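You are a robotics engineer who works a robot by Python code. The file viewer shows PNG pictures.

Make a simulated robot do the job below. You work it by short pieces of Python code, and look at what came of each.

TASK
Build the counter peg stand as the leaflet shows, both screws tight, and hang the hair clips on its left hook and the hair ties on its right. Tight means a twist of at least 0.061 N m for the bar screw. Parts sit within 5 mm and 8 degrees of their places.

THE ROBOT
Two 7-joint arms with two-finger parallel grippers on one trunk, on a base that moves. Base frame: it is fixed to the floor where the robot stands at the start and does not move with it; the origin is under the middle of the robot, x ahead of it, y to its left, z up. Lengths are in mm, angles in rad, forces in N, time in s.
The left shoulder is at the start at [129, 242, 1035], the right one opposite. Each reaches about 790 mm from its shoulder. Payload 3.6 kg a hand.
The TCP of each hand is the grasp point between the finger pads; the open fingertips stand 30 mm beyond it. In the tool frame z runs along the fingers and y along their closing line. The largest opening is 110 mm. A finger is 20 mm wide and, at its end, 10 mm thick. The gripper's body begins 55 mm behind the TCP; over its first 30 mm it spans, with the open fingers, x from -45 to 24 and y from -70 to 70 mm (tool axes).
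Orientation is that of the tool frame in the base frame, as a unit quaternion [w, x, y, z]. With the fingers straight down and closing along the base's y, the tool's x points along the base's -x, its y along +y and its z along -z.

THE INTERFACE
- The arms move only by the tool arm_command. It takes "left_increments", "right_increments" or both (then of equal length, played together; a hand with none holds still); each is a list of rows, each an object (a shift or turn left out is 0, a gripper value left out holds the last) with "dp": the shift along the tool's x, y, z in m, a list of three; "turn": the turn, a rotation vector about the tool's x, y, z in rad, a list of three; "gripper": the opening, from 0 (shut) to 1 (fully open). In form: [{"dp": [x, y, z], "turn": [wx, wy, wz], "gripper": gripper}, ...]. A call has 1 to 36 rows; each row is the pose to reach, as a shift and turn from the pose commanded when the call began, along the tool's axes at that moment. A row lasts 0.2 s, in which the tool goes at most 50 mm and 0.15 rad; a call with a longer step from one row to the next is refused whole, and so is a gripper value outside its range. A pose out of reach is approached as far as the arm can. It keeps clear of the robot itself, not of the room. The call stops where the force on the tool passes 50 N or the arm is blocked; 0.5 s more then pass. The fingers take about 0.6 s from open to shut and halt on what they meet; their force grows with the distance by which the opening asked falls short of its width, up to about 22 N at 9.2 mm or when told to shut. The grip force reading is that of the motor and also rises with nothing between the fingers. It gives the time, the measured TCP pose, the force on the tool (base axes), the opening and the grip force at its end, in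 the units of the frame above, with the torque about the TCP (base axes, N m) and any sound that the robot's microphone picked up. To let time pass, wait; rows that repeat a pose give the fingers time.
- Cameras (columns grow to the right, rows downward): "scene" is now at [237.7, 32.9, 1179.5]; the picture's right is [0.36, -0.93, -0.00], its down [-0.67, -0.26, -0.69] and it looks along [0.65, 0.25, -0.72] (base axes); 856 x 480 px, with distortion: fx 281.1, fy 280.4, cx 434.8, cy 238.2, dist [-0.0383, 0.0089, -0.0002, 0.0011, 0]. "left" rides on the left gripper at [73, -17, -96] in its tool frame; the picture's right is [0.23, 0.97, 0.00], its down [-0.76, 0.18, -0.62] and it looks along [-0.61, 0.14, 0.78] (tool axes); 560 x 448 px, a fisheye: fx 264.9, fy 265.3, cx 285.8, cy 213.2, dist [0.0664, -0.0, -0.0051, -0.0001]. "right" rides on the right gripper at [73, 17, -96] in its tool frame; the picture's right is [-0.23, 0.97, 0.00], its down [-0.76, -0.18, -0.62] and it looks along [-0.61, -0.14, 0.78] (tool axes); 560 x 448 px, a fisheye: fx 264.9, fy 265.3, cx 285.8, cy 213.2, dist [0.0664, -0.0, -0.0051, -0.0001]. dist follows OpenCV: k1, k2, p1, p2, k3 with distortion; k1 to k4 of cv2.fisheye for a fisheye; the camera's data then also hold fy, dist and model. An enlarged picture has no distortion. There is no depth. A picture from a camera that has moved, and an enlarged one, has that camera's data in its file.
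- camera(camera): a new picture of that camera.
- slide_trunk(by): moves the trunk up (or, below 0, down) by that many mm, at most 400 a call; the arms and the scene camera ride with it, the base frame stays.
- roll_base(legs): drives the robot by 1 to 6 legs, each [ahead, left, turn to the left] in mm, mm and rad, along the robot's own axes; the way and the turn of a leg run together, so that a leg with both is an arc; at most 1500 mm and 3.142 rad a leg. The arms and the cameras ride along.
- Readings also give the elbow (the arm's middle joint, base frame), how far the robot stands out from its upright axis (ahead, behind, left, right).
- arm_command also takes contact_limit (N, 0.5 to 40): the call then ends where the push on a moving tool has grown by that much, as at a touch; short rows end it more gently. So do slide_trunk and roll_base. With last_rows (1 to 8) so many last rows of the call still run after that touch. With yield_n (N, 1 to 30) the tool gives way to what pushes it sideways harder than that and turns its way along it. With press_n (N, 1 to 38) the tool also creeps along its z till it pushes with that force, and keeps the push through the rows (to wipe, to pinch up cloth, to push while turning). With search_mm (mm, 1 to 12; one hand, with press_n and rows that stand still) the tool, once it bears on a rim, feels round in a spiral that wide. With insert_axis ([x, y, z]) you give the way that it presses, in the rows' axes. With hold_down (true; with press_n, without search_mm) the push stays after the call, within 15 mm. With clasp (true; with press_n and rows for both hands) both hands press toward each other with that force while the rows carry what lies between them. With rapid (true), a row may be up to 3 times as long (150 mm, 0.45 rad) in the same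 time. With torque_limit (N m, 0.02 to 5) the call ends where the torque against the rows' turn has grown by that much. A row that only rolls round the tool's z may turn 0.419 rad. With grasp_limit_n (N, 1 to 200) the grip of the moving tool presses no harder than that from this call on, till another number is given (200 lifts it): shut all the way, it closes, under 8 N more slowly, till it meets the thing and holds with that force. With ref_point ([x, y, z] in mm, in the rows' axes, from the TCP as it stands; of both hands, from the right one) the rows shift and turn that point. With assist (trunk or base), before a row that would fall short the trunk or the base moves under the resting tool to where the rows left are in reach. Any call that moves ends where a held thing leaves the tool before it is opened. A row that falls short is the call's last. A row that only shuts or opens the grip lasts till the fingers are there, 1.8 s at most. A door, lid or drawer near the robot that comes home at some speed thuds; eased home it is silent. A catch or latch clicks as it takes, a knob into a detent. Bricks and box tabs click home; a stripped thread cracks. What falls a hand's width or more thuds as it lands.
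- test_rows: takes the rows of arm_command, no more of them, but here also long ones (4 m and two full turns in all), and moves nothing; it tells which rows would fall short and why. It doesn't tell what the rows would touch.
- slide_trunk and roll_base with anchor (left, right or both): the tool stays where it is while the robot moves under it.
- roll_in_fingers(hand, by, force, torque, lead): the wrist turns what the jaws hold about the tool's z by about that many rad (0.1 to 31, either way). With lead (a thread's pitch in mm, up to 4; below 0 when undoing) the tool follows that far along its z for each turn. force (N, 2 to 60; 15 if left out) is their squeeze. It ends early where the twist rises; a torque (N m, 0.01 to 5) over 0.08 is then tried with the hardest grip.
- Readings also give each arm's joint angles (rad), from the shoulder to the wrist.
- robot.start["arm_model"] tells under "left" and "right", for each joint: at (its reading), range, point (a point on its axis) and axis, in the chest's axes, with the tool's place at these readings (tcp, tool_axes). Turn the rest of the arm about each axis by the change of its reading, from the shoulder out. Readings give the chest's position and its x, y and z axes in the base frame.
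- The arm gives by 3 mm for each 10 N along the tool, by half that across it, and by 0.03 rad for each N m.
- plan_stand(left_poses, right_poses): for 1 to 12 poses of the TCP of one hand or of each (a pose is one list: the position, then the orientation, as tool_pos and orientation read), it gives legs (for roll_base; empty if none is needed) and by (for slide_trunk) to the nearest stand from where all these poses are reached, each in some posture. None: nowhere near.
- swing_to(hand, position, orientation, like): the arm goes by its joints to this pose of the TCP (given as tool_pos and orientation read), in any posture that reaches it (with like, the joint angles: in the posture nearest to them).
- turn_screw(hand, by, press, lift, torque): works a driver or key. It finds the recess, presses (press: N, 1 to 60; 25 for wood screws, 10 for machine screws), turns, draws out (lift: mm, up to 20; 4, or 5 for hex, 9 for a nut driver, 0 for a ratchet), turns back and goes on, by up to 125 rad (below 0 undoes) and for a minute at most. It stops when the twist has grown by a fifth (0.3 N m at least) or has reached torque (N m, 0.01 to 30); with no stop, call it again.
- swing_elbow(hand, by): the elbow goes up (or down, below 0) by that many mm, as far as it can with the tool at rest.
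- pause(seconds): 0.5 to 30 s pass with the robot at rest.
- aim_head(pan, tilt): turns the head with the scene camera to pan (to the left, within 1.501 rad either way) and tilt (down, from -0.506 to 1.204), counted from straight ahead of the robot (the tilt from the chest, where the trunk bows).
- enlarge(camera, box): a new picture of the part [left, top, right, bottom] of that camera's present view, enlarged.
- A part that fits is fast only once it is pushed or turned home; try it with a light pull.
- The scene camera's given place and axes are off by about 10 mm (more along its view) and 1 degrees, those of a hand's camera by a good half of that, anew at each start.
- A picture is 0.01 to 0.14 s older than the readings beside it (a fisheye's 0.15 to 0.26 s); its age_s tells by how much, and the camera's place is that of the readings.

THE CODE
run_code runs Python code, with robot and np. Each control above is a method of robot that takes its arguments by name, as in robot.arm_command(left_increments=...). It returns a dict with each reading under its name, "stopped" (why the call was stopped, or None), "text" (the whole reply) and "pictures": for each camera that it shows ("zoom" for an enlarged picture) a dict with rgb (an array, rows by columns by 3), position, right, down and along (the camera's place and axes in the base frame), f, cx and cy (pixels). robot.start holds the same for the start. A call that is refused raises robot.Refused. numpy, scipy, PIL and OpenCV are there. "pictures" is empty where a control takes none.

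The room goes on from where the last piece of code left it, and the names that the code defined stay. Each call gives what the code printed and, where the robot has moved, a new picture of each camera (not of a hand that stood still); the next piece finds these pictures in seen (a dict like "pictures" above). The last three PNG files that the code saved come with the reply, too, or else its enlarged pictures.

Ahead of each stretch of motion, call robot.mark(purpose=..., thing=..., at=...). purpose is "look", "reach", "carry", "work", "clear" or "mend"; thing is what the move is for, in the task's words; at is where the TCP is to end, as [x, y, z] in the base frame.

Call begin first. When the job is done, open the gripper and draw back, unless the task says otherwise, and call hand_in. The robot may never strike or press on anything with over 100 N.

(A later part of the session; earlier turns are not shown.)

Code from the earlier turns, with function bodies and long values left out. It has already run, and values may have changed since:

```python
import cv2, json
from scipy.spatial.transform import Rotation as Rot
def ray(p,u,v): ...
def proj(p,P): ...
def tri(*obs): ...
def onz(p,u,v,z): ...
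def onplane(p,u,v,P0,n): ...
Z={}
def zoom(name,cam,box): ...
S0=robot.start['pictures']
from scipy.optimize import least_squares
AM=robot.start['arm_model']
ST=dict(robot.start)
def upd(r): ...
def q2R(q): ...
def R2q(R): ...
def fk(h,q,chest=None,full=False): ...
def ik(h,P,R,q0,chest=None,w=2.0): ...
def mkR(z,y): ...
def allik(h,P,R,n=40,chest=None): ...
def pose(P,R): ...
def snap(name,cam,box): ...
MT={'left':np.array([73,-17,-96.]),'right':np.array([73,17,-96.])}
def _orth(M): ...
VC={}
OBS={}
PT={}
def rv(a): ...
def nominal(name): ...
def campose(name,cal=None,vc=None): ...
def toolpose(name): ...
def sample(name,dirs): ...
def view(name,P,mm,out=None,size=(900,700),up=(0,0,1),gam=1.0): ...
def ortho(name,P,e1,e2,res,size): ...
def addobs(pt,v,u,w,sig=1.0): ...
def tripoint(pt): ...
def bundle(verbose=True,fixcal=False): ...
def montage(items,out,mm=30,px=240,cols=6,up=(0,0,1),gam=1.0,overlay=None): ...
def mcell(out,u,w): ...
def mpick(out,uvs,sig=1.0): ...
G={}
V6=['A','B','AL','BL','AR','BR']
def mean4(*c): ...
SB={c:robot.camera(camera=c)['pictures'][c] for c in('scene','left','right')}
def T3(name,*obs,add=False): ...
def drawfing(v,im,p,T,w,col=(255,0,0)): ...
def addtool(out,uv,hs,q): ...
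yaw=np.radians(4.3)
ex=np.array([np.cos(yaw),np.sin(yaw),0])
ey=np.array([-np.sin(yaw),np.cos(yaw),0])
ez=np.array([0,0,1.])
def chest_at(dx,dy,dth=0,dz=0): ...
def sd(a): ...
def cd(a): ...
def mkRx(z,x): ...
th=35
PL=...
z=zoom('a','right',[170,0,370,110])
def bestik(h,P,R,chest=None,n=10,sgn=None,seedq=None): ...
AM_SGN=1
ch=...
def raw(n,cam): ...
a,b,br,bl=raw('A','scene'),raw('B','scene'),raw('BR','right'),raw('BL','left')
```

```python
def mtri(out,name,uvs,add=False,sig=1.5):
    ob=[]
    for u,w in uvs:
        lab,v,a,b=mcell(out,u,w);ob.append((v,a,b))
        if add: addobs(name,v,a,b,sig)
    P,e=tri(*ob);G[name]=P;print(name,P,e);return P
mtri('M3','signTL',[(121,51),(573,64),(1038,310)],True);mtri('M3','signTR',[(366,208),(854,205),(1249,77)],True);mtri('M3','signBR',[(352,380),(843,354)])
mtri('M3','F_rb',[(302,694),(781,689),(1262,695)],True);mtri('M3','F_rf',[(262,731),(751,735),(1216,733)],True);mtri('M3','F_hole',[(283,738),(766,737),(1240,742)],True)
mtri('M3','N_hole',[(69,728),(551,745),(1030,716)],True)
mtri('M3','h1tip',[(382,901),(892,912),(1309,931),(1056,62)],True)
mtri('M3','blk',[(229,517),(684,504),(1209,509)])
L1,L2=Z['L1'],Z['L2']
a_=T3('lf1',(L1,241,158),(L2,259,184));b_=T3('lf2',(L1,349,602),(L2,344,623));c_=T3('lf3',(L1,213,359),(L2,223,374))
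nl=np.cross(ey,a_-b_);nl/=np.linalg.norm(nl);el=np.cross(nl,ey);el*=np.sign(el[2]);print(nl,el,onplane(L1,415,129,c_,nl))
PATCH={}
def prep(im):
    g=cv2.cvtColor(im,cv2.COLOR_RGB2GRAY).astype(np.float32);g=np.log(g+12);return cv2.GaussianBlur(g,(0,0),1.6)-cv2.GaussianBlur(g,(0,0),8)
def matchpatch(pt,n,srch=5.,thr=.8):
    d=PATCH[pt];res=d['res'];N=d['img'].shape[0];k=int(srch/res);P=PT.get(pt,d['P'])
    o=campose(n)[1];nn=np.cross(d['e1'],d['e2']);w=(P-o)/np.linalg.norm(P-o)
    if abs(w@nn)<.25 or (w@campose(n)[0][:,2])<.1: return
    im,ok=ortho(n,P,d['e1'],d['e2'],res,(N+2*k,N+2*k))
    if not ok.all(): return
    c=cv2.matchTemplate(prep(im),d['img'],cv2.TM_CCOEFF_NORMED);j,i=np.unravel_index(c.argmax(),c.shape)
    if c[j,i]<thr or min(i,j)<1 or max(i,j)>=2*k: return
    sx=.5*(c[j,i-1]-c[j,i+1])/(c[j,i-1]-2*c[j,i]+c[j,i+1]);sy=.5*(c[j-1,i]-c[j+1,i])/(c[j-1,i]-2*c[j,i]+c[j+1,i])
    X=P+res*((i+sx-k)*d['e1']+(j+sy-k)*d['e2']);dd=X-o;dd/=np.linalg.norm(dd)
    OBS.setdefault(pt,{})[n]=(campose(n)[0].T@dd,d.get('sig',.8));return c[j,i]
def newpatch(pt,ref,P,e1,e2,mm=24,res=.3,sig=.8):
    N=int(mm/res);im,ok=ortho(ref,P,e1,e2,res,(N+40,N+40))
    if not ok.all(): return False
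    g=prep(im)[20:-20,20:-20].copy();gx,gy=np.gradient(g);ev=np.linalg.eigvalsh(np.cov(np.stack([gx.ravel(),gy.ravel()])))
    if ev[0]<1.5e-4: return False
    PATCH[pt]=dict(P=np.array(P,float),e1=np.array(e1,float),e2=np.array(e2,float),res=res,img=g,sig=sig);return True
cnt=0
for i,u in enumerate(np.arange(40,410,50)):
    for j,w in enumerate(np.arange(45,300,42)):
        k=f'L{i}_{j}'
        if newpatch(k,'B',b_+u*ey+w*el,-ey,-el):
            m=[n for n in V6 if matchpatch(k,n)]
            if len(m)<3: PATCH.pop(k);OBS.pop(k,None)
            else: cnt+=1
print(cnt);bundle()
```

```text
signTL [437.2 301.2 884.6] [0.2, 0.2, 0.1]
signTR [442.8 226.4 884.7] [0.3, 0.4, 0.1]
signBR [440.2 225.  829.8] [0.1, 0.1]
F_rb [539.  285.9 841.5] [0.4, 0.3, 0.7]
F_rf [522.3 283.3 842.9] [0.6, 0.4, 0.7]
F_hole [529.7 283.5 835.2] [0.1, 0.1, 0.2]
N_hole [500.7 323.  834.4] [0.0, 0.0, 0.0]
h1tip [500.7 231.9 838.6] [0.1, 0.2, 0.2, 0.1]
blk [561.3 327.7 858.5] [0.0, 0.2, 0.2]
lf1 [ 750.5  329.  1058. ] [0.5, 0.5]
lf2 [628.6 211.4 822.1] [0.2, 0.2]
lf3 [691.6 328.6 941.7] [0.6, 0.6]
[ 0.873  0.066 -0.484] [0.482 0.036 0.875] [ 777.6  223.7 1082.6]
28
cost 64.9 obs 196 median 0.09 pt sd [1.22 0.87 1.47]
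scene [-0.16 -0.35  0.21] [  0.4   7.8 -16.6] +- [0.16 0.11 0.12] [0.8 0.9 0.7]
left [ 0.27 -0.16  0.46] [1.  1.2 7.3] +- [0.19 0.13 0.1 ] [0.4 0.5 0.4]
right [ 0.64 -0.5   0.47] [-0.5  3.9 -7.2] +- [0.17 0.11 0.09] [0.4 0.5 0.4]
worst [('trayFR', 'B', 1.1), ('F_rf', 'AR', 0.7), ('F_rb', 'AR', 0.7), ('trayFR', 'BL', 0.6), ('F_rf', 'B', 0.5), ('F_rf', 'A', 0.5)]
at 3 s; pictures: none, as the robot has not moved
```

```python
src2=r'''
from scipy.interpolate import CubicSpline, PchipInterpolator
from scipy.spatial.transform import RotationSpline, Slerp
def box(c,ax,h): return (np.array(c,float),np.array(ax,float),np.array(h,float))
def bdist(b,P):
    q=np.abs((P-b[0])@b[1].T)-b[2];return np.linalg.norm(np.maximum(q,0),axis=-1)+np.minimum(q.max(-1),0)
def handpts(h,w=110):
    g=[[x,y,z] for x in(-45,-10,24) for y in np.linspace(-70,70,8) for z in(-55,-85)]+[[x,y,-120] for x in(-45,30) for y in np.linspace(-70,70,6)]
    c=MT[h];g+=[c+[a,b,d] for a in(-18,22) for b in(-22,22) for d in(-25,10)]
    f=[[x,s*(w/2+t),z] for x in(-10,10) for s in(-1,1) for z,ts in((30,(0,10)),(18,(0,10)),(5,(0,15)),(-20,(0,15)),(-45,(0,20))) for t in ts]
    return np.array(g,float),np.array(f,float)
def clear(h,q,chest=None,w=110,held=None,skip=()):
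    P,T,pts=fk(h,q,chest,True);out={}
    L=lambda a,b,n=8:np.linspace(a,b,n)
    g,f=handpts(h,w)
    parts={'upper':(L(pts[1],pts[3]),65),'fore':(L(pts[3],pts[5]),55),'wrist':(L(pts[5],P-130*T[:,2],3),50),'body':(P+g@T.T,0),'fing':(P+f@T.T,0)}
    if held is not None: parts['held']=(P+np.array(held)@T.T,0)
    for k,(X,r) in parts.items():
        out[k]=min((float(bdist(b,X).min()-r),n) for n,b in OB.items() if n not in skip)
    return out
def worst(cs):
    return {k:(round(min(c[k] for c in cs)[0]),min(c[k] for c in cs)[1],int(np.argmin([c[k][0] for c in cs]))) for k in cs[0]}
def simswing(h,q0,q1,chest=None,n=14,show=False,**kw):
    cs=[]
    for t in np.linspace(0,1,n):
        q=np.array(q0)*(1-t)+np.array(q1)*t;cs.append(clear(h,q,chest,**kw))
        if show: p,T,pts=fk(h,q,chest,True);print('  ',p.round(0),T[:,2].round(2),pts[3].round(0))
    return worst(cs)
CMD={}
def cur(h): return np.array(ST[h+'_tool_pos'],float),q2R(ST[h+'_orientation'])
def path(start,wps,v=38.,om=.12,ease=True,minrows=1):
    Ps=np.array([start[0]]+[w[0] for w in wps],float);Rs=Rot.from_matrix(np.array([start[1]]+[w[1] for w in wps]))
    seg=[max(np.linalg.norm(Ps[i+1]-Ps[i])/v,(Rs[i].inv()*Rs[i+1]).magnitude()/om,1e-3) for i in range(len(wps))]
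    s=np.r_[0,np.cumsum(seg)];pf=PchipInterpolator(s,Ps) if len(wps)>1 else (lambda t:Ps[0]+np.outer(t/s[-1],Ps[1]-Ps[0]))
    rf=Slerp(s,Rs);tt=np.linspace(0,s[-1],400);tt[-1]=s[-1];PP=pf(tt);RR=rf(tt)
    c=np.r_[0,np.cumsum(np.maximum(np.maximum(np.linalg.norm(np.diff(PP,axis=0),axis=1)/v,(RR[:-1].inv()*RR[1:]).magnitude()/om),1e-9))]
    n=max(minrows,int(np.ceil(c[-1]))+(2 if ease and c[-1]>1 else 0));wt=np.ones(n)
    if ease and n>=4: wt[0]=wt[-1]=.35;wt[1]=wt[-2]=.75
    u=np.clip(np.interp(np.cumsum(wt)/wt.sum()*c[-1],c,tt),0,s[-1]);u[-1]=s[-1]
    return [(p,R) for p,R in zip(pf(u),rf(u).as_matrix())]
def rows(h,poses,grip=None,start=None):
    P0,R0=start if start is not None else CMD[h];out=[]
    for i,(P,R) in enumerate(poses):
        r=dict(dp=[float(x) for x in R0.T@(P-P0)/1000],turn=[float(x) for x in Rot.from_matrix(R0.T@R).as_rotvec()])
        if grip is not None:
            g=grip[i] if hasattr(grip,'__len__') else grip
            if g is not None: r['gripper']=float(np.clip(g/110,0,1))
        out.append(r)
    return out
def simpath(h,poses,q0=None,chest=None,show=False,**kw):
    q=np.array(ST[h+'_joint angles'] if q0 is None else q0);cs=[];rg=np.array(AM[h]['range']);em=0;mm=9
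    for P,R in poses:
        for k in range(2): q,e=ik(h,P,R,q,chest,w=1.)
        em=max(em,e);mm=min(mm,np.min(np.minimum(q-rg[:,0],rg[:,1]-q)));cs.append(clear(h,q,chest,**kw))
        if show: print('  ',P.round(0),q.round(2),fk(h,q,chest,True)[2][3].round(0),round(e,1))
    print('sim',len(poses),'rows err',round(em,1),'margin',round(mm,2),worst(cs));return q
def brief(r,h):
    upd(r);P,R=cur(h)
    d=P-CMD[h][0];a=np.degrees(Rot.from_matrix(R@CMD[h][1].T).as_rotvec())
    print(f"t={r['clock']} stopped={r['stopped']} {h} P={P} off={d.round(1)} rot={a.round(2)} F={r[h+'_wrist_force']} T={r[h+'_wrist_torque']} w={r[h+'_gripper_width']} gf={r[h+'_gripper_force']} el={r[h+'_elbow']} q={r[h+'_joint angles']}")
    known=('clock','left_','right_','trunk travel','robot x','stands out','chest ','head pan','at ')
    ex_=[l for l in r['text'].split('\n') if l.strip() and not l.startswith(known)]
    if ex_: print('  >>',' | '.join(ex_))
def go(h,poses,grip=None,resync=False,**kw):
    r=robot.arm_command(**{h+'_increments':rows(h,poses,grip)},**kw);CMD[h]=poses[-1];brief(r,h)
    if r['stopped'] or resync: CMD[h]=cur(h)
    return r
def swing(h,P,R,like):
    r=robot.swing_to(hand=h,position=[float(x) for x in P],orientation=R2q(R),like=[float(x) for x in like]);CMD[h]=(np.array(P,float),R);brief(r,h);return r
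def mark(p,t,at): robot.mark(purpose=p,thing=t,at=[round(float(x),1) for x in at])
'''
open('lib2.py','w').write(src2);exec(src2)
E3=np.stack([ex,ey,ez])
uc=np.array([49.6,-119.4,0]);uc/=np.linalg.norm(uc);EC=np.stack([np.cross(-uc,ez),-uc,ez])
OB={'table':box([630,180,718],E3,[215,480,100]),'leaf':box(b_+210*ey+149*el,[nl,ey,el],[2,210,149]),'wall':box([955,0,1000],E3,[100,1500,1000]),
 'shelf':box([-200,830,510],np.eye(3),[550,212,512]),'ties':box([516,-28,892],EC,[10,54,76]),'clips':box([566,-147,880],EC,[10,42,64]),
 'sign':box([440,263.8,855],E3,[2,38,30]),'blk':box([571,285,842],E3,[6,42,17]),'bar':box([550,477.6,848],E3,[12,133,20]),'hook1':box([477,293,839],E3,[12,12,14]),'tray':box([490,415,822],E3,[95,200,4]),
 'sockL':box([731.8,129.1,837],E3,[11.5,11.5,19]),'sockR':box([748.7,-110.1,837],E3,[11.5,11.5,19])}
print('bench',tri((raw('AR','right'),82,328),(raw('BR','right'),105,290)))
ch=chest_at(190,-20,-.12)
uF=(PT['F_lb']+PT['F_lf'])/2-[0,0,7.5]-PT['F_hole'];print(uF,np.linalg.norm(uF));uF[2]=0;uF/=np.linalg.norm(uF);print(np.degrees(np.arctan2(-uF[0],uF[1])))
def graspF(th,s=19,up=0):
    R=mkRx(sd(th)*uF-cd(th)*ez,uF);tip=PT['F_hole']+s*uF;tip[2]=828.0+10*sd(th)+up
    return tip-30*R[:,2],R
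for th in(25,35):
    P,R=graspF(th);s=bestik('left',P,R,ch,n=5,sgn=-1);print(th,P,s[0] if s else None,clear('left',s[0][0],ch,w=26) if s else None)
    for nm,S_,d in(('R side',PT['sockR'],-ey),('R fwd',PT['sockR'],ex),('L fwd',PT['sockL'],ex)):
        R=mkRx(cd(th)*d-sd(th)*ez,-ez);P=S_+[0,0,170]-25*d;s=bestik('left',P,R,ch,n=5,sgn=-1);print('  ',nm,s[0] if s else None,worst([clear('left',s[0][0],ch,w=15)]) if s else None)
```

```text
bench (array([ 901.8, -932.2,  867.9]), [6.8, 6.8])
[-13.914 199.77   -1.447] 200.2591661115687
3.9842077081006058
25 [529.607 290.095 859.415] (array([ 1.324,  1.083, -1.949,  2.183,  1.559, -1.908,  0.508]), array([ 463.977,  455.443, 1167.631]), np.float64(0.33050814270154927)) {'upper': (181.21940723953395, 'shelf'), 'fore': (117.88480044790492, 'sign'), 'wrist': (73.46164977363016, 'blk'), 'body': (20.619184173671805, 'sign'), 'fing': (2.003351233799094, 'tray')}
   R side (array([ 1.039,  0.437, -0.979,  1.427,  1.99 , -0.984, -0.599]), array([ 534.094,  293.127, 1075.356]), np.float64(0.8384275440862715)) {'upper': (133, 'leaf', 0), 'fore': (59, 'wall', 0), 'wrist': (63, 'wall', 0), 'body': (43, 'wall', 0), 'fing': (86, 'wall', 0)}
   R fwd (array([ 1.041,  0.016, -1.317,  1.624,  0.519, -2.149,  2.14 ]), array([ 528.709,  159.356, 1057.092]), np.float64(0.41718617637641214)) {'upper': (97, 'ties', 0), 'fore': (60, 'ties', 0), 'wrist': (85, 'ties', 0), 'body': (40, 'clips', 0), 'fing': (107, 'wall', 0)}
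   L fwd (array([ 0.234,  0.201, -0.377,  2.272,  0.102, -1.625,  1.045]), array([349.589, 256.433, 934.588]), np.float64(0.24149718795537822)) {'upper': (37, 'sign', 0), 'fore': (43, 'sign', 0), 'wrist': (114, 'ties', 0), 'body': (79, 'ties', 0), 'fing': (72, 'leaf', 0)}
35 [529.922 285.577 858.31 ] (array([ 1.214,  0.967, -1.859,  2.123,  1.723, -2.24 ,  0.747]), array([ 480.641,  431.328, 1139.795]), np.float64(0.39028321462859994)) {'upper': (191.4941075006638, 'shelf'), 'fore': (106.41606218325725, 'ties'), 'wrist': (65.23263673806152, 'blk'), 'body': (22.881941669067462, 'sign'), 'fing': (1.9979607803727504, 'tray')}
   R side (array([ 1.227,  0.466, -1.202,  1.433,  1.972, -0.986, -0.434]), array([ 556.134,  296.406, 1119.741]), np.float64(0.867841238335292)) {'upper': (135, 'leaf', 0), 'fore': (59, 'wall', 0), 'wrist': (63, 'wall', 0), 'body': (43, 'wall', 0), 'fing': (86, 'wall', 0)}
   R fwd (array([ 1.167,  0.031, -1.347,  1.614,  0.857, -2.2  ,  2.235]), array([ 549.55 ,  161.581, 1089.824]), np.float64(0.43287936504496805)) {'upper': (123, 'ties', 0), 'fore': (96, 'ties', 0), 'wrist': (107, 'ties', 0), 'body': (55, 'clips', 0), 'fing': (108, 'wall', 0)}
   L fwd (array([ 0.355,  0.23 , -0.384,  2.26 ,  0.413, -1.954,  1.192]), array([385.938, 261.094, 946.396]), np.float64(0.25284840633108585)) {'upper': (16, 'sign', 0), 'fore': (26, 'sign', 0), 'wrist': (135, 'leaf', 0), 'body': (85, 'leaf', 0), 'fing': (72, 'leaf', 0)}
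at 3 s; pictures: none, as the robot has not moved
```

```python
Pg,Rg=graspF(35);Ppre=Pg-110*Rg[:,2]+[0,0,20]
qpre=bestik('left',Ppre,Rg,ch,n=6,sgn=-1)[0];print(Ppre,qpre)
print(simswing('left',ST['left_joint angles'],qpre[0],ch,n=9,show=True))
print(simswing('left',ST['left_joint angles'],qpre[0],None,n=9,show=True))
Rr=mkRx(cd(35)*(cd(15)*ey+sd(15)*ex)-sd(35)*ez,-ez);Pr=np.array([640,-330,1070.])
for sg in(1,-1):
    s=bestik('right',Pr,Rr,ch,n=8,sgn=sg)
    if s: print(s[0]);print(simswing('right',ST['right_joint angles'],s[0][0],ch,n=7,show=True))
```

```text
[534.306 222.636 968.417] (array([ 1.76 ,  0.756, -2.103,  2.282,  2.194, -2.223,  0.964]), array([ 543.827,  378.199, 1242.269]), np.float64(0.23159518685575398))
   [ 559.  415. 1264.] [-0.  0. -1.] [ 569.  151. 1335.]
   [ 449.  487. 1377.] [-0.21  0.56 -0.8 ] [ 573.  180. 1337.]
   [ 342.  460. 1536.] [-0.52  0.83 -0.19] [ 575.  206. 1334.]
   [ 290.  294. 1670.] [-0.73  0.46  0.5 ] [ 577.  230. 1328.]
   [ 337.   48. 1673.] [-0.59 -0.35  0.72] [ 578.  255. 1316.]
   [ 457. -128. 1503.] [-0.17 -0.95  0.25] [ 577.  281. 1301.]
   [ 560. -125. 1247.] [ 0.15 -0.83 -0.54] [ 572.  311. 1282.]
   [ 579.   32. 1046.] [ 0.13 -0.13 -0.98] [ 561.  343. 1262.]
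   [534. 223. 968.] [-0.04  0.57 -0.82] [ 544.  378. 1242.]
{'upper': (191, 'wall', 5), 'fore': (128, 'ties', 8), 'wrist': (116, 'ties', 8), 'body': (110, 'leaf', 8), 'fing': (42, 'ties', 7)}
   [ 314.  476. 1264.] [-0.  0. -1.] [ 355.  215. 1335.]
   [ 197.  534. 1377.] [-0.27  0.54 -0.8 ] [ 356.  244. 1337.]
   [  94.  495. 1536.] [-0.62  0.76 -0.19] [ 355.  270. 1334.]
   [  62.  323. 1670.] [-0.78  0.37  0.5 ] [ 354.  295. 1328.]
   [ 138.   85. 1673.] [-0.55 -0.42  0.72] [ 352.  319. 1316.]
   [ 278.  -75. 1503.] [-0.06 -0.97  0.25] [ 348.  345. 1301.]
   [ 380.  -60. 1247.] [ 0.25 -0.8  -0.54] [ 340.  374. 1282.]
   [ 380.   98. 1046.] [ 0.15 -0.11 -0.98] [ 325.  405. 1262.]
   [313. 282. 968.] [-0.11  0.56 -0.82] [ 304.  438. 1242.]
{'upper': (220, 'shelf', 8), 'fore': (212, 'sign', 8), 'wrist': (172, 'sign', 8), 'body': (113, 'sign', 8), 'fing': (80, 'sign', 8)}
(array([ 0.998,  1.071, -0.829,  1.647, -1.447,  1.492,  1.561]), array([ 330.334, -545.553, 1146.469]), np.float64(0.8665498688719355))
   [ 538.  -57. 1319.] [-0.01 -0.   -1.  ] [ 443. -324. 1449.]
   [ 568.  -78. 1297.] [-0.12  0.25 -0.96] [ 472. -373. 1388.]
   [ 600. -110. 1268.] [-0.18  0.48 -0.86] [ 480. -419. 1322.]
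   [ 628. -152. 1228.] [-0.17  0.65 -0.74] [ 466. -459. 1257.]
   [ 646. -205. 1179.] [-0.1   0.77 -0.63] [ 432. -494. 1202.]
   [ 651. -265. 1124.] [ 0.02  0.82 -0.57] [ 384. -523. 1164.]
   [ 640. -330. 1070.] [ 0.15  0.8  -0.57] [ 330. -546. 1146.]
{'upper': (340, 'wall', 2), 'fore': (159, 'wall', 3), 'wrist': (164, 'wall', 3), 'body': (124, 'wall', 4), 'fing': (149, 'clips', 5)}
(array([ 0.686,  0.694, -0.149,  1.646,  2.417, -2.078, -0.288]), array([ 352.151, -480.318, 1049.68 ]), np.float64(0.44582271354434333))
   [ 538.  -57. 1319.] [-0.01 -0.   -1.  ] [ 443. -324. 1449.]
   [ 508.   31. 1372.] [-0.37  0.71 -0.6 ] [ 484. -356. 1379.]
   [ 571.    9. 1505.] [-0.25  0.92  0.29] [ 502. -386. 1300.]
   [ 734. -119. 1512.] [0.44 0.65 0.62] [ 496. -414. 1220.]
   [ 829. -232. 1347.] [0.86 0.49 0.13] [ 465. -439. 1147.]
   [ 773. -285. 1167.] [ 0.64  0.64 -0.42] [ 415. -461. 1088.]
   [ 640. -330. 1070.] [ 0.15  0.8  -0.57] [ 352. -480. 1050.]
{'upper': (237, 'table', 6), 'fore': (159, 'wall', 4), 'wrist': (110, 'wall', 4), 'body': (78, 'wall', 4), 'fing': (10, 'wall', 4)}
at 3 s; pictures: none, as the robot has not moved
```

```python
from scipy.optimize import minimize
P2=np.array([535,260,1040.]);q2=bestik('left',P2,Rg,ch,n=6,sgn=-1)[0];print(q2);q2=q2[0]
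q0=np.array(ST['left_joint angles']);rg=np.array(AM['left']['range'])
def seg(a,b,n=7): return [fk('left',a*(1-t)+b*t) for t in np.linspace(0,1,n)]
def cost(qm):
    s=seg(q0,qm)+seg(qm,q2)[1:];P=np.array([a[0] for a in s]);z=np.array([a[1][:,2] for a in s])
    return np.linalg.norm(np.diff(P,axis=0),axis=1).sum()+150*np.linalg.norm(np.diff(z,axis=0),axis=1).sum()+30*(np.linalg.norm(qm-q0)+np.linalg.norm(qm-q2))+3*np.maximum(0,980-P[:,2]).sum()
res=[]
for sdd in range(4):
    r=minimize(cost,(q0+q2)/2+np.random.default_rng(sdd).normal(0,.6,7),bounds=list(zip(rg[:,0]+.15,rg[:,1]-.15)),method='L-BFGS-B',options=dict(maxiter=40));res.append((r.fun,r.x))
res.sort(key=lambda a:a[0]);print([(round(a),b.round(2)) for a,b in res]);qm=res[0][1]
print(simswing('left',q0,qm,n=5,show=True));print(simswing('left',qm,q2,n=5,show=True))
```

```text
(array([ 2.086,  0.898, -2.199,  2.391,  2.359, -2.251,  0.847]), array([ 505.667,  416.557, 1305.605]), np.float64(0.12263474850849265))
[(2335, array([ 0.29,  2.31, -0.71,  2.36, -1.07,  2.6 ,  0.49])), (2335, array([ 0.29,  2.31, -0.71,  2.36, -1.07,  2.6 ,  0.49])), (2335, array([ 0.29,  2.31, -0.71,  2.36, -1.07,  2.6 ,  0.49])), (2669, array([ 0.48,  0.31,  0.68,  2.36,  2.71, -1.97,  0.64]))]
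   [ 314.  476. 1264.] [-0.  0. -1.] [ 355.  215. 1335.]
   [ 104.  508. 1303.] [-0.57 -0.01 -0.82] [ 333.  394. 1222.]
   [  77.  389. 1381.] [-0.87 -0.25 -0.41] [ 197.  519. 1185.]
   [ 143.  310. 1328.] [-0.85 -0.51 -0.1 ] [  65.  553. 1277.]
   [ 115.  318. 1249.] [-0.73 -0.68  0.07] [  45.  485. 1434.]
{'upper': (126, 'shelf', 2), 'fore': (136, 'shelf', 2), 'wrist': (225, 'shelf', 4), 'body': (229, 'shelf', 4), 'fing': (225, 'shelf', 0)}
   [ 115.  318. 1249.] [-0.73 -0.68  0.07] [  45.  485. 1434.]
   [ 238.  252. 1182.] [-0.05 -1.    0.02] [  15.  541. 1320.]
   [ 405.  228. 1121.] [ 0.62 -0.77 -0.14] [  77.  555. 1231.]
   [376. 208. 997.] [ 0.28 -0.4  -0.88] [ 183.  529. 1224.]
   [ 309.  319. 1040.] [-0.11  0.56 -0.82] [ 261.  471. 1306.]
{'upper': (153, 'shelf', 2), 'fore': (161, 'shelf', 2), 'wrist': (186, 'shelf', 1), 'body': (148, 'sign', 3), 'fing': (76, 'sign', 3)}
at 3 s; pictures: none, as the robot has not moved
```

```python
def manifold(h,P,R,chest,sgn,n=16):
    rg=np.array(AM[h]['range']);rng=np.random.default_rng(2);out=[];P=np.array(P,float)
    for j3 in np.linspace(-2.4,.3,10):
        for j5 in(-2.2,0,2.2):
            q0=np.array([.8-j3*.3,.8,j3,1.8,j5,1.5*sgn,0.]);p,T=fk(h,q0,chest)
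            def f(q):
                p,T=fk(h,q,chest);return np.r_[p-P,300*(T[:,2]-R[:,2]),100*(q[2]-j3),q[6]]
            s=least_squares(f,q0,bounds=(rg[:,0]+.02,rg[:,1]-.02),max_nfev=30)
            if np.linalg.norm(s.fun)<1 and s.x[5]*sgn>0: out.append(s.x);break
    return out
for st in[(190,-20,-.12)]:
  c_=chest_at(*st)
  for th in(10,22,35):
    P,R=graspF(th);L=[('gF',P,R),('gN',P+[-30,70,2],R)]
    for nm,S_,d in(('Rside',PT['sockR'],-ey),('Lfwd',PT['sockL'],ex)): L.append((nm,S_+[0,0,170]-25*d,mkRx(cd(th)*d-sd(th)*ez,-ez)))
    for nm,P,R in L: print(th,nm,' '.join(f'({q[2]:.1f}:{q[4]:.1f},{q[5]:.1f})' for q in manifold('left',P,R,c_,1)))
```

```text
10 gF (-2.4:-2.5,1.3) (-2.1:-2.6,1.5) (-1.8:-2.6,1.6) (-1.5:-2.7,1.6) (-1.2:-2.7,1.7) (-0.9:-2.8,1.8) (-0.0:2.4,2.7)
10 gN (-2.4:-2.6,1.4) (-2.1:-2.6,1.4) (-1.8:-2.6,1.4) (-1.5:-2.6,1.4) (-1.2:-2.6,1.4) (-0.9:-2.6,1.4) (-0.6:-2.6,1.5) (-0.3:-2.7,1.5) (-0.0:-2.8,1.8) (0.3:2.5,2.5)
10 Rside (-2.4:0.8,0.9) (-2.1:0.5,0.7) (-1.8:0.0,0.6) (-1.5:-0.5,0.6) (-1.2:-0.9,0.7) (-0.9:-1.3,0.9) (-0.6:-1.7,1.1) (-0.3:-2.1,1.4) (0.0:-2.5,1.7)
10 Lfwd (-2.4:2.3,2.2) (-2.1:2.2,2.1) (-1.8:2.1,2.1) (-1.5:2.1,1.9) (-1.2:2.0,1.8) (-0.9:2.1,1.6) (-0.6:2.1,1.4) (-0.3:2.2,1.1)
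22 gF (-2.4:-2.6,1.6) (-2.1:-2.7,1.8) (-1.8:-2.8,1.9) (-0.6:2.7,2.6) (0.3:1.5,2.5)
22 gN (-2.4:-2.7,1.6) (-2.1:-2.8,1.7) (-1.8:-2.8,1.7) (-0.0:2.5,2.6) (0.3:-2.6,1.4)
22 Rside (-2.4:0.7,0.6) (-2.1:0.2,0.5) (-1.8:-0.4,0.5) (-1.5:-1.0,0.6) (-1.2:-1.3,0.8) (-0.9:-1.7,1.0) (-0.6:-2.0,1.3) (-0.3:-2.4,1.6) (-0.0:-2.8,1.9)
22 Lfwd (-2.4:2.7,1.9) (-2.1:2.6,2.0) (-1.8:2.5,2.0) (-1.5:2.4,2.0) (-1.2:2.3,1.9) (-0.9:2.3,1.8) (-0.6:2.3,1.7) (-0.3:2.3,1.5)
35 gF (-2.4:-2.6,1.8) (-2.1:-2.8,2.1) (-1.2:2.6,2.7) (-0.0:1.3,2.7)
35 gN (-2.4:-2.8,1.9) (-0.9:2.8,2.5) (-0.6:2.5,2.7) (0.3:1.6,2.3)
35 Rside (-2.4:0.3,0.5) (-2.1:-0.4,0.5) (-1.8:-1.0,0.6) (-1.5:-1.4,0.8) (-1.2:-1.7,1.0) (-0.9:-2.0,1.2) (-0.6:-2.3,1.5) (-0.3:-2.7,1.8)
35 Lfwd (-1.5:2.8,1.9) (-1.2:2.7,2.0) (-0.9:2.5,2.0) (-0.6:2.4,2.0) (-0.3:2.2,1.9)
at 3 s; pictures: none, as the robot has not moved
```

```python
def ikj3(h,P,R,j3,q0,chest=None):
    rg=np.array(AM[h]['range'])
    def f(q):
        p,T=fk(h,q,chest);return np.r_[p-P,300*Rot.from_matrix(T@R.T).as_rotvec(),100*(q[2]-j3)]
    s=least_squares(f,np.clip(q0,rg[:,0]+.03,rg[:,1]-.03),bounds=(rg[:,0]+.02,rg[:,1]-.02));return s.x,np.linalg.norm(s.fun)
Pg,Rg=graspF(15);P2=np.array([540,300,1000.])
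for j3 in(-2.2,-1.5,-.8,-.2):
    q,e=ikj3('left',P2,Rg,j3,[.8-j3*.3,1,j3,2.2,-2.5,1.5,2.4],ch);print(j3,q.round(2),round(e,1))
    print(simswing('left',q0,q,ch,n=7,show=True))
```

```text
-2.2 [ 2.05  1.33 -2.2   2.4  -2.41  1.92  2.2 ] 0.0
   [ 559.  415. 1264.] [-0.  0. -1.] [ 569.  151. 1335.]
   [ 372.  409. 1374.] [-0.33  0.16 -0.93] [ 569.  219. 1350.]
   [ 286.  262. 1420.] [-0.51 -0.06 -0.86] [ 560.  282. 1355.]
   [ 351.  120. 1379.] [-0.36 -0.28 -0.89] [ 541.  341. 1347.]
   [ 484.   95. 1271.] [-0.1  -0.23 -0.97] [ 513.  399. 1327.]
   [ 566.  184. 1133.] [ 0.03  0.02 -1.  ] [ 470.  453. 1295.]
   [ 540.  300. 1000.] [-0.02  0.26 -0.97] [ 409.  497. 1256.]
{'upper': (203, 'wall', 1), 'fore': (190, 'leaf', 6), 'wrist': (166, 'leaf', 6), 'body': (115, 'leaf', 6), 'fing': (83, 'leaf', 6)}
-1.5 [ 1.41  1.37 -1.5   2.4  -2.58  2.14  2.05] 0.0
   [ 559.  415. 1264.] [-0.  0. -1.] [ 569.  151. 1335.]
   [ 391.  417. 1341.] [-0.42  0.06 -0.91] [ 580.  223. 1317.]
   [ 322.  295. 1398.] [-0.61 -0.21 -0.76] [ 576.  290. 1293.]
   [ 380.  162. 1378.] [-0.46 -0.47 -0.76] [ 556.  353. 1267.]
   [ 493.  118. 1272.] [-0.18 -0.43 -0.89] [ 521.  410. 1242.]
   [ 562.  182. 1126.] [-0.01 -0.12 -0.99] [ 469.  461. 1222.]
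   [ 540.  300. 1000.] [-0.02  0.26 -0.97] [ 400.  501. 1215.]
{'upper': (166, 'shelf', 6), 'fore': (176, 'shelf', 6), 'wrist': (166, 'leaf', 6), 'body': (115, 'leaf', 6), 'fing': (83, 'leaf', 6)}
-0.8 [ 0.77  1.3  -0.8   2.4  -2.82  2.42  1.81] 0.0
   [ 559.  415. 1264.] [-0.  0. -1.] [ 569.  151. 1335.]
   [ 409.  419. 1306.] [-0.51 -0.03 -0.86] [ 587.  221. 1282.]
   [ 354.  320. 1364.] [-0.69 -0.35 -0.63] [ 581.  289. 1229.]
   [ 411.  204. 1358.] [-0.51 -0.64 -0.58] [ 553.  353. 1184.]
   [ 507.  153. 1259.] [-0.2  -0.61 -0.77] [ 507.  411. 1155.]
   [ 560.  196. 1115.] [-0.04 -0.24 -0.97] [ 450.  460. 1149.]
   [ 540.  300. 1000.] [-0.02  0.26 -0.97] [ 392.  497. 1168.]
{'upper': (129, 'shelf', 6), 'fore': (139, 'shelf', 6), 'wrist': (166, 'leaf', 6), 'body': (115, 'leaf', 6), 'fing': (83, 'leaf', 6)}
-0.2 [ 0.32  1.31 -0.31  2.43 -2.84  2.42  1.72] 25.3
   [ 559.  415. 1264.] [-0.  0. -1.] [ 569.  151. 1335.]
   [ 412.  422. 1280.] [-0.57 -0.1  -0.82] [ 590.  222. 1257.]
   [ 363.  336. 1337.] [-0.74 -0.46 -0.49] [ 576.  294. 1183.]
   [ 422.  233. 1338.] [-0.49 -0.77 -0.41] [ 531.  362. 1128.]
   [ 512.  187. 1245.] [-0.15 -0.74 -0.65] [ 470.  422. 1104.]
   [ 554.  224. 1107.] [-0.   -0.35 -0.94] [ 407.  471. 1114.]
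   [ 531.  314. 1002.] [-0.    0.21 -0.98] [ 359.  505. 1155.]
{'upper': (110, 'shelf', 6), 'fore': (120, 'shelf', 6), 'wrist': (176, 'leaf', 6), 'body': (125, 'leaf', 6), 'fing': (89, 'sign', 6)}
at 3 s; pictures: none, as the robot has not moved
```

```python
Rr=mkRx(cd(35)*(cd(8)*ey+sd(8)*ex)-sd(35)*ez,-ez);Pr=np.array([700,-335,1060.])
qr=bestik('right',Pr,Rr,ch,n=8,sgn=1)[0];print(qr,worst([clear('right',qr[0],ch)]));qr=qr[0]
print(simswing('right',ST['right_joint angles'],qr,n=7,show=True))
Pq,Rq=fk('right',qr);mark('clear','hair clips',Pq)
r=swing('right',Pq,Rq,qr)
```

```text
(array([ 1.338,  0.883, -1.219,  1.221, -1.35 ,  1.646,  1.225]), array([ 401.458, -513.865, 1173.504]), np.float64(1.1861529945557285)) {'upper': (342, 'table', 0), 'fore': (146, 'wall', 0), 'wrist': (144, 'wall', 0), 'body': (113, 'wall', 0), 'fing': (109, 'wall', 0)}
   [ 350.    5. 1319.] [-0.01 -0.   -1.  ] [ 287. -271. 1449.]
   [ 392.  -12. 1305.] [-0.14  0.2  -0.97] [ 316. -307. 1403.]
   [ 437.  -38. 1279.] [-0.23  0.39 -0.89] [ 332. -342. 1352.]
   [ 480.  -76. 1241.] [-0.26  0.56 -0.79] [ 335. -376. 1299.]
   [ 516. -124. 1189.] [-0.23  0.69 -0.68] [ 324. -408. 1250.]
   [ 538. -183. 1128.] [-0.16  0.78 -0.61] [ 301. -438. 1207.]
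   [ 544. -252. 1060.] [-0.05  0.82 -0.57] [ 269. -465. 1174.]
{'upper': (362, 'table', 6), 'fore': (256, 'wall', 5), 'wrist': (205, 'clips', 6), 'body': (175, 'clips', 6), 'fing': (102, 'clips', 6)}
t=7.5 stopped=None right P=[ 543.7 -251.7 1060.3] off=[-0.3 -0.   0.3] rot=[-0.1   0.2  -0.06] F=[0.1, -0.5, 0.6] T=[0.0, 0.04, -0.01] w=110.0 gf=0.0 el=[271.1, -462.2, 1174.2] q=[1.337, 0.878, -1.225, 1.215, -1.347, 1.641, 1.223]
at 8 s; pictures: scene, right
```

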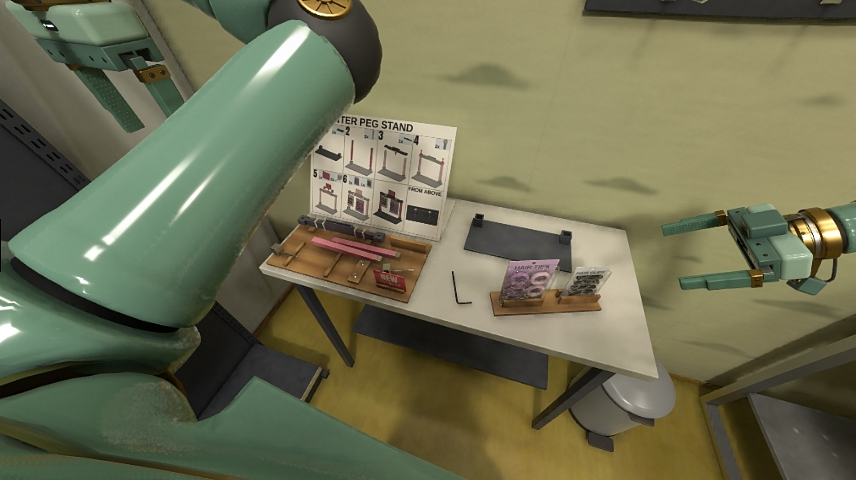

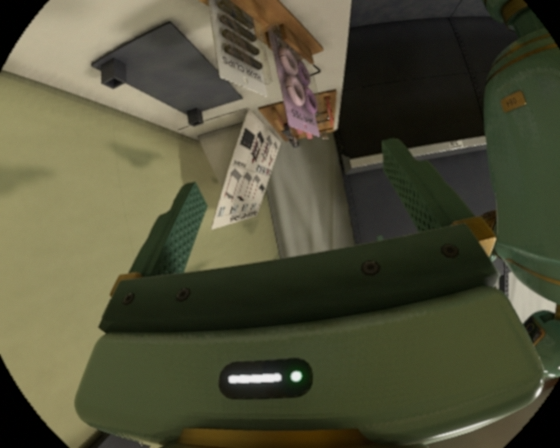

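```python
snap('CR','right',[70,0,360,240]);snap('C','scene',[440,170,856,330])
Pg,Rg=graspF(35);P2=np.array([533,245,1000.])
q2,e=ikj3('left',P2,Rg,-1.9,[1.5,.9,-1.9,2.3,2,-2.2,.8],ch);print(q2,e,fk('left',q2,ch,True)[2][3])
Pq,Rq=fk('left',q2);print(Pq);mark('reach','post',Pq)
try: r=swing('left',Pq,Rq,q2)
except robot.Refused as e: print('refused',e)
```

```text
[ 1.681  0.911 -1.9    2.351  2.409 -2.542  1.107] 2.5888096092349584e-13 [ 516.599  415.571 1228.139]
[ 307.281  303.918 1003.549]
t=17.0 stopped=None left P=[ 306.9  304.3 1003.5] off=[-0.4  0.4 -0. ] rot=[-0.14  0.06 -0.34] F=[0.2, 0.9, -0.1] T=[0.03, -0.01, -0.01] w=109.9 gf=0.1 el=[270.7, 469.3, 1244.3] q=[1.742, 0.899, -1.972, 2.351, 2.347, -2.443, 1.033]
at 17 s; pictures: scene, left, 210_zoom.png, 211_zoom.png, 212_zoom.png
```

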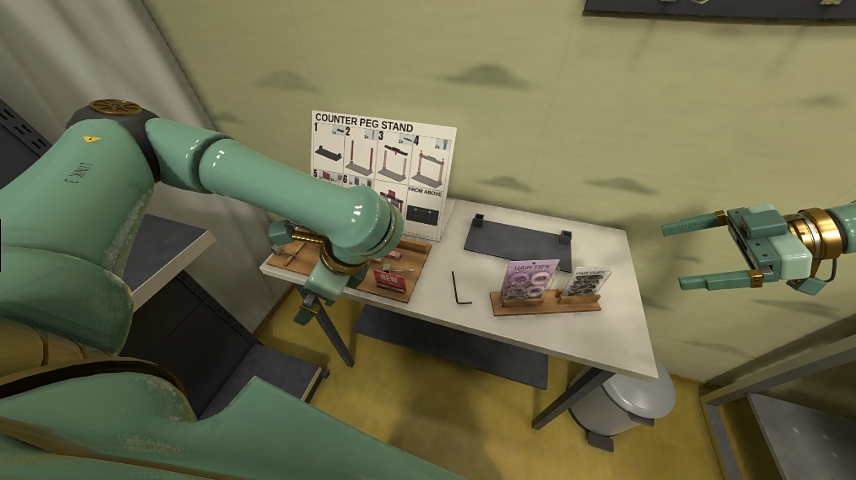

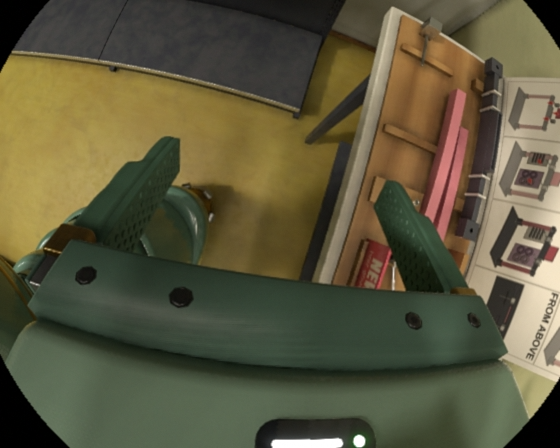

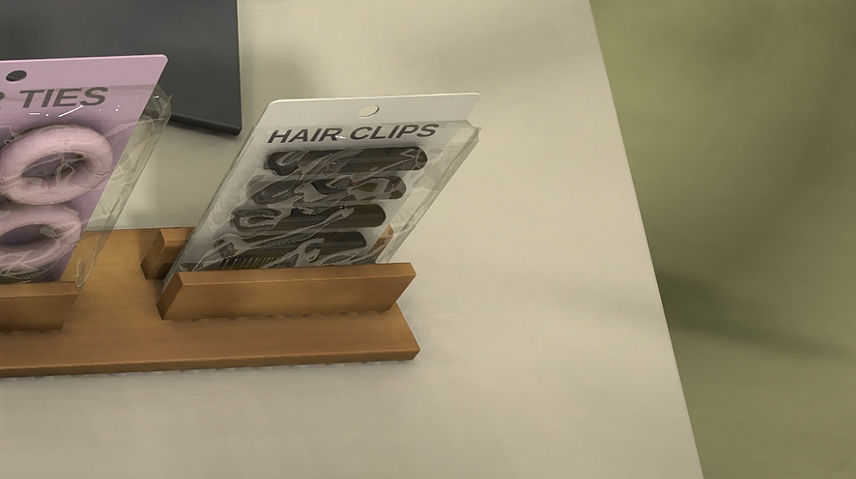

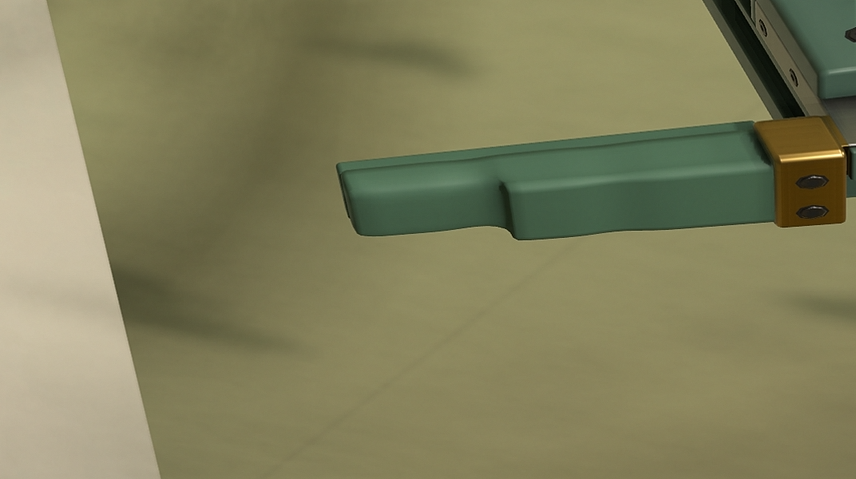

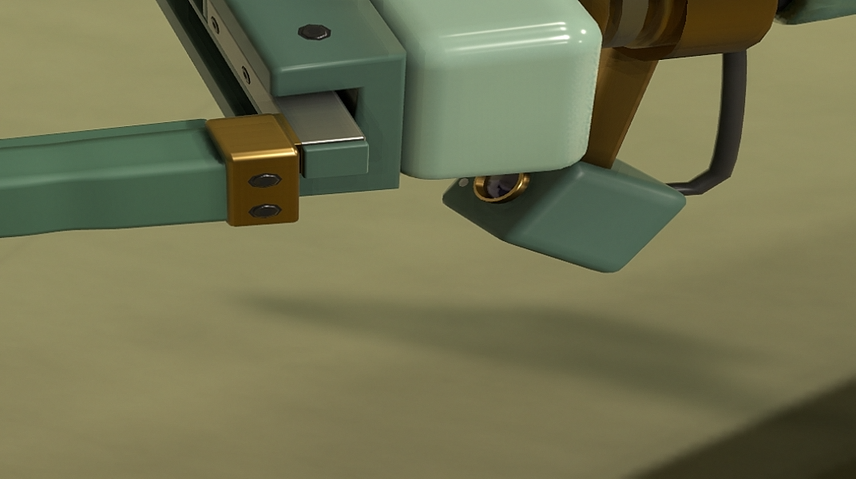

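```python
snap('CL','left',[340,0,560,370])
mark('reach','post',P2)
r=upd(robot.roll_base(legs=[[190,-10,-0.12]]));print(r['text'])
CMD['left']=cur('left');CMD['right']=cur('right')
snap('D','scene',[150,60,760,420]);snap('DL','left',[130,0,560,300]);snap('DR','right',[140,0,440,250])
for n in('C','CL','CR','D','DL','DR'): print(n,sum(1 for k in PATCH if matchpatch(k,n)))
montage([(k,n,PT[k]) for k in('holeL','holeR','scrF','sockL','sockR') for n in('CL','CR','D','DL','DR')],'M1',mm=45,cols=5,up=(1,0,.01),gam=.7)
```

```text
clock: 19.8
left_tool_pos: [533.0, 242.8, 1002.6]
left_orientation: [-0.218, 0.652, 0.696, 0.205]
left_wrist_force: [0.5, 0.3, -0.6]
left_wrist_torque: [0.0, 0.02, -0.02]
left_gripper_width: 109.9
left_gripper_force: 0.1
left_joint angles: [1.744, 0.897, -1.972, 2.351, 2.347, -2.443, 1.031]
left_elbow: [519.8, 409.3, 1241.5]
right_tool_pos: [699.8, -336.1, 1061.1]
right_orientation: [0.337, -0.606, 0.648, 0.316]
right_wrist_force: [-0.8, 1.0, -0.3]
right_wrist_torque: [-0.03, -0.01, 0.02]
right_gripper_width: 110.0
right_gripper_force: 0.0
right_joint angles: [1.332, 0.874, -1.218, 1.21, -1.353, 1.646, 1.22]
right_elbow: [401.4, -515.5, 1173.5]
trunk travel left (down, up): [-355.0, 408.0]
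robot x, y, heading: [192.4, -22.7, -0.121]
stands out: [618.0, 313.0, 540.0, 533.0]
chest position: [228.4, -25.9, 1241.9]
chest axes: [[0.9875, -0.1191, -0.1033], [0.1197, 0.9928, -0.0002], [0.1025, -0.0122, 0.9947]]
head pan, tilt: [0.37, 0.806]
C 0
CL 10
CR 0
D 14
DL 22
DR 0
at 20 s; pictures: scene, right, left, M1.png
```

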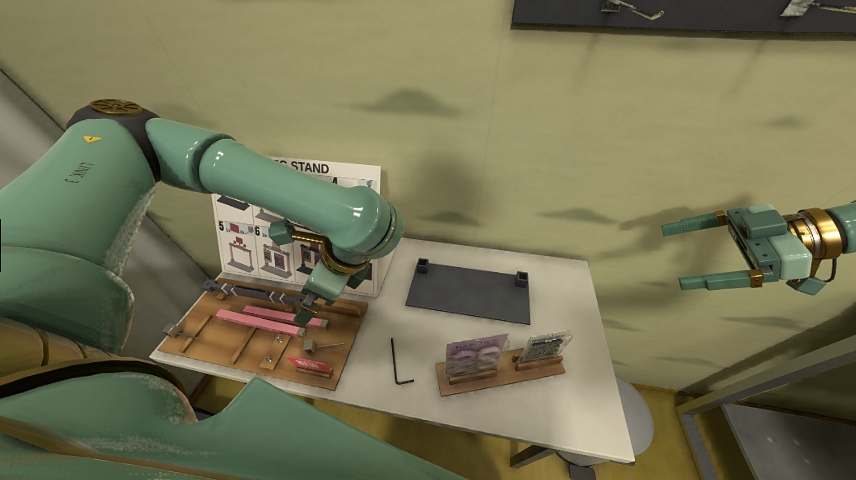

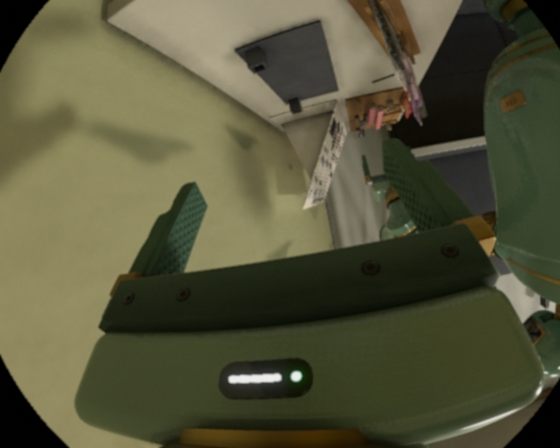

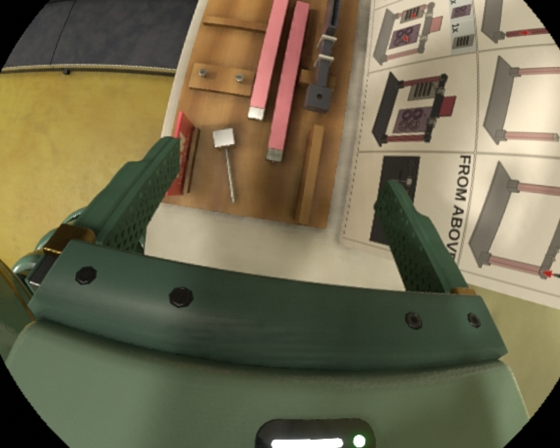

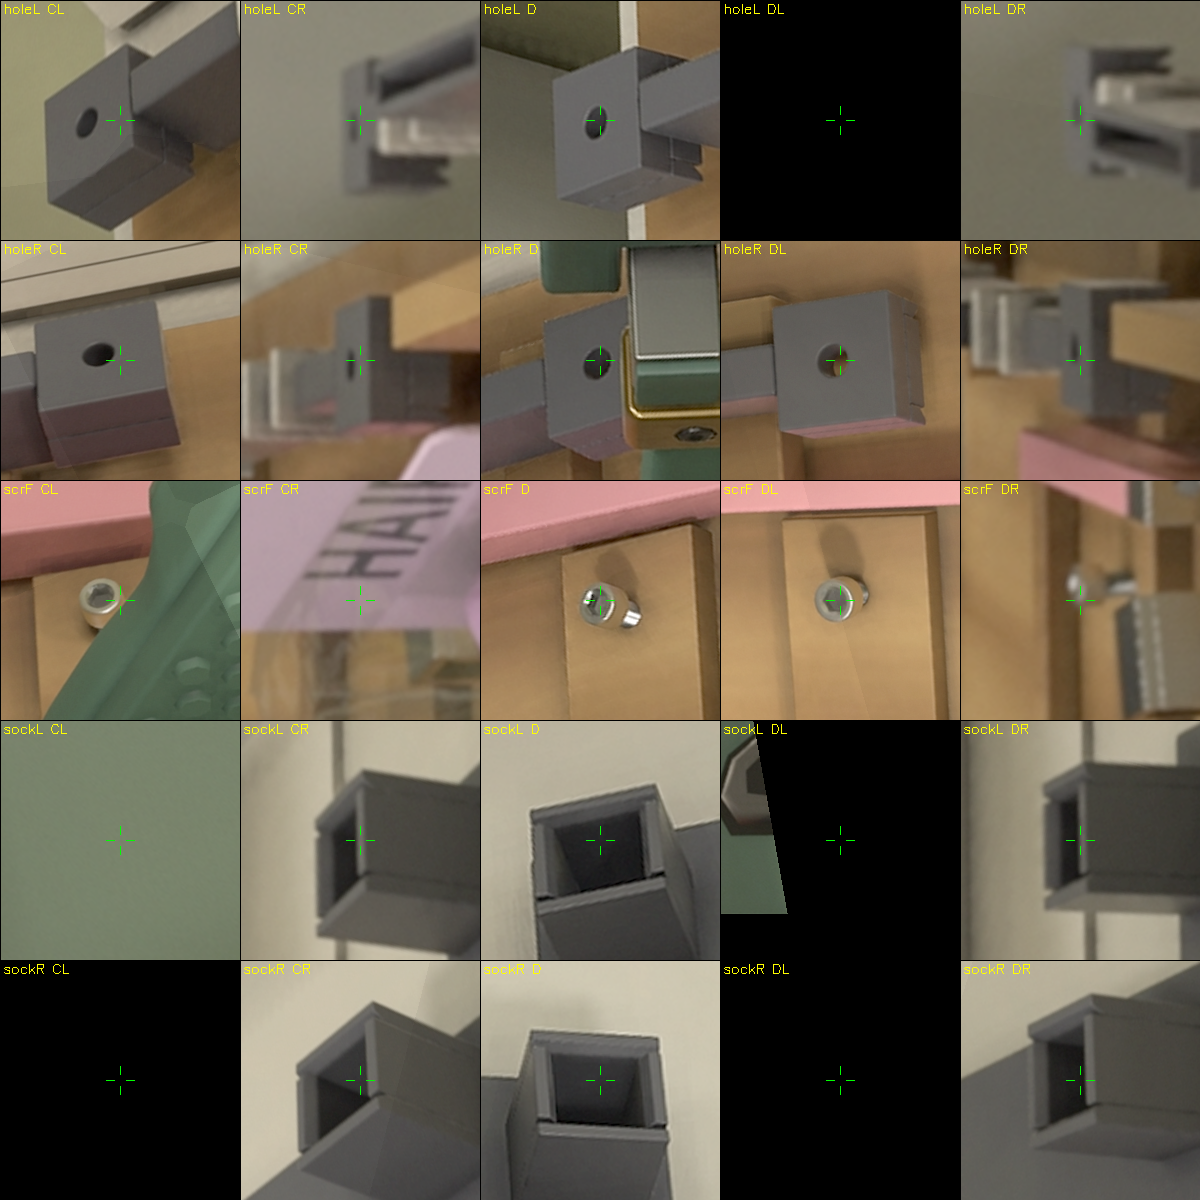

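```python
mpick('M1',[(87,121),(595,123),(98,354),(597,363),(833,360),(99,596),(597,605),(834,602)])
mpick('M1',[(341,850),(597,846),(1066,835),(338,1083),(598,1081),(1062,1067)],sig=1.3);mpick('M1',[(351,366),(1074,347)],sig=2)
PADO=0.6;bundle()
for k in('CL','CR','D','DL','DR'): print(k,np.degrees(VC[k][:3]).round(2),VC[k][3:].round(1))
for k,v in PT.items():
    if k[0]!='L': print(k,v.round(1),end='; ')
def edges(c,A,h):
    cs=[np.array(c)+np.array(A).T@(np.array([i,j,k])*h) for i in(-1,1) for j in(-1,1) for k in(-1,1)]
    return [(cs[a],cs[b]) for a in range(8) for b in range(a) if bin(a^b).count('1')==1]
def draw(v,im,E,col=(0,255,0)):
    for a,b in E:
        uv=(proj(v,[a,b])*16).round().astype(int);cv2.line(im,tuple(int(x) for x in uv[0]),tuple(int(x) for x in uv[1]),col,1,cv2.LINE_AA,4)
    return im
def postE(top,u,side):
    u=np.array(u,float)/np.linalg.norm(u);s=np.array(side,float);s=s-u*(s@u);s/=np.linalg.norm(s)
    return edges(np.array(top)+100*u,[s,np.cross(u,s),u],np.array([7.5,7.5,100]))
uF=(PT['F_lb']+PT['F_lf'])/2-[0,0,7.5]-PT['F_hole'];print(uF);uF/=np.linalg.norm(uF)
uN=(PT['N_lb']+PT['N_lf'])/2-[0,0,7.5]-PT['N_hole'];print(uN);uN/=np.linalg.norm(uN)
ov=lambda v,im:draw(v,im,postE(PT['F_hole'],uF,ex)+postE(PT['N_hole'],uN,ex))
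montage([('F',n,[516,310,835]) for n in('DL','D')],'M3',mm=90,px=600,cols=2,up=(1,0,0),overlay=ov)
```

```text
cost 111.6 obs 258 median 0.1 pt sd [0.63 0.53 0.7 ]
scene [ 0.08 -0.41  0.15] [  0.2   8.3 -16.6] +- [0.08 0.08 0.08] [0.7 0.7 0.6]
left [-0.05 -0.22  0.49] [1.2 0.5 6.9] +- [0.07 0.07 0.07] [0.3 0.2 0.4]
right [ 0.5  -0.41  0.51] [-0.7  3.5 -7.6] +- [0.07 0.08 0.07] [0.3 0.3 0.4]
worst [('trayFR', 'B', 1.1), ('sockR', 'DR', 0.8), ('F_rf', 'AR', 0.7), ('F_rb', 'AR', 0.7), ('trayFR', 'BL', 0.6), ('trayFL', 'BL', 0.5)]
CL [-0.17  0.07 -0.09] [ 0.6 -0.7 -0.6]
CR [-0.05 -0.01 -0.11] [ 0.3 -0.3 -0.2]
D [-0.01 -0.    0.01] [0. 0. 0.]
DL [ 0.08 -0.05 -0.04] [-0.   0.4  0.6]
DR [-0.02  0.07  0.06] [-0.6  0.1 -0.2]
holeL [541.1 597.9 861.8]; holeR [559.  358.7 861.6]; scrN [433.8 359.9 846.2]; trayFR [419.8 213.5 826.7]; trayFL [390.4 610.9 827.5]; sockR [ 749.4 -108.5  857.4]; sockL [731.5 130.3 857.9]; keyE [544.  145.8 822. ]; tieH [519.1 -25.8 961.5]; clipH [ 568.9 -145.   937. ]; N_lb [495.1 522.3 857.8]; N_lf [481.  521.3 857. ]; N_mb [507.8 335.4 844.6]; N_mf [492.7 334.7 844.2]; F_lb [523.5 484.3 843.2]; F_lf [509.2 483.7 842.3]; scrF [473.2 362.4 846.5]; signTL [437.6 302.  885.9]; signTR [443.3 227.3 885.8]; F_rb [540.  287.2 842.4]; F_rf [523.4 284.7 843.6]; F_hole [530.5 284.6 836.4]; N_hole [501.3 324.  835.7]; h1tip [501.3 232.8 840.1]; [-14.12  199.399  -1.124]
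[-13.231 197.798  14.168]
at 20 s; pictures: M3.png
```

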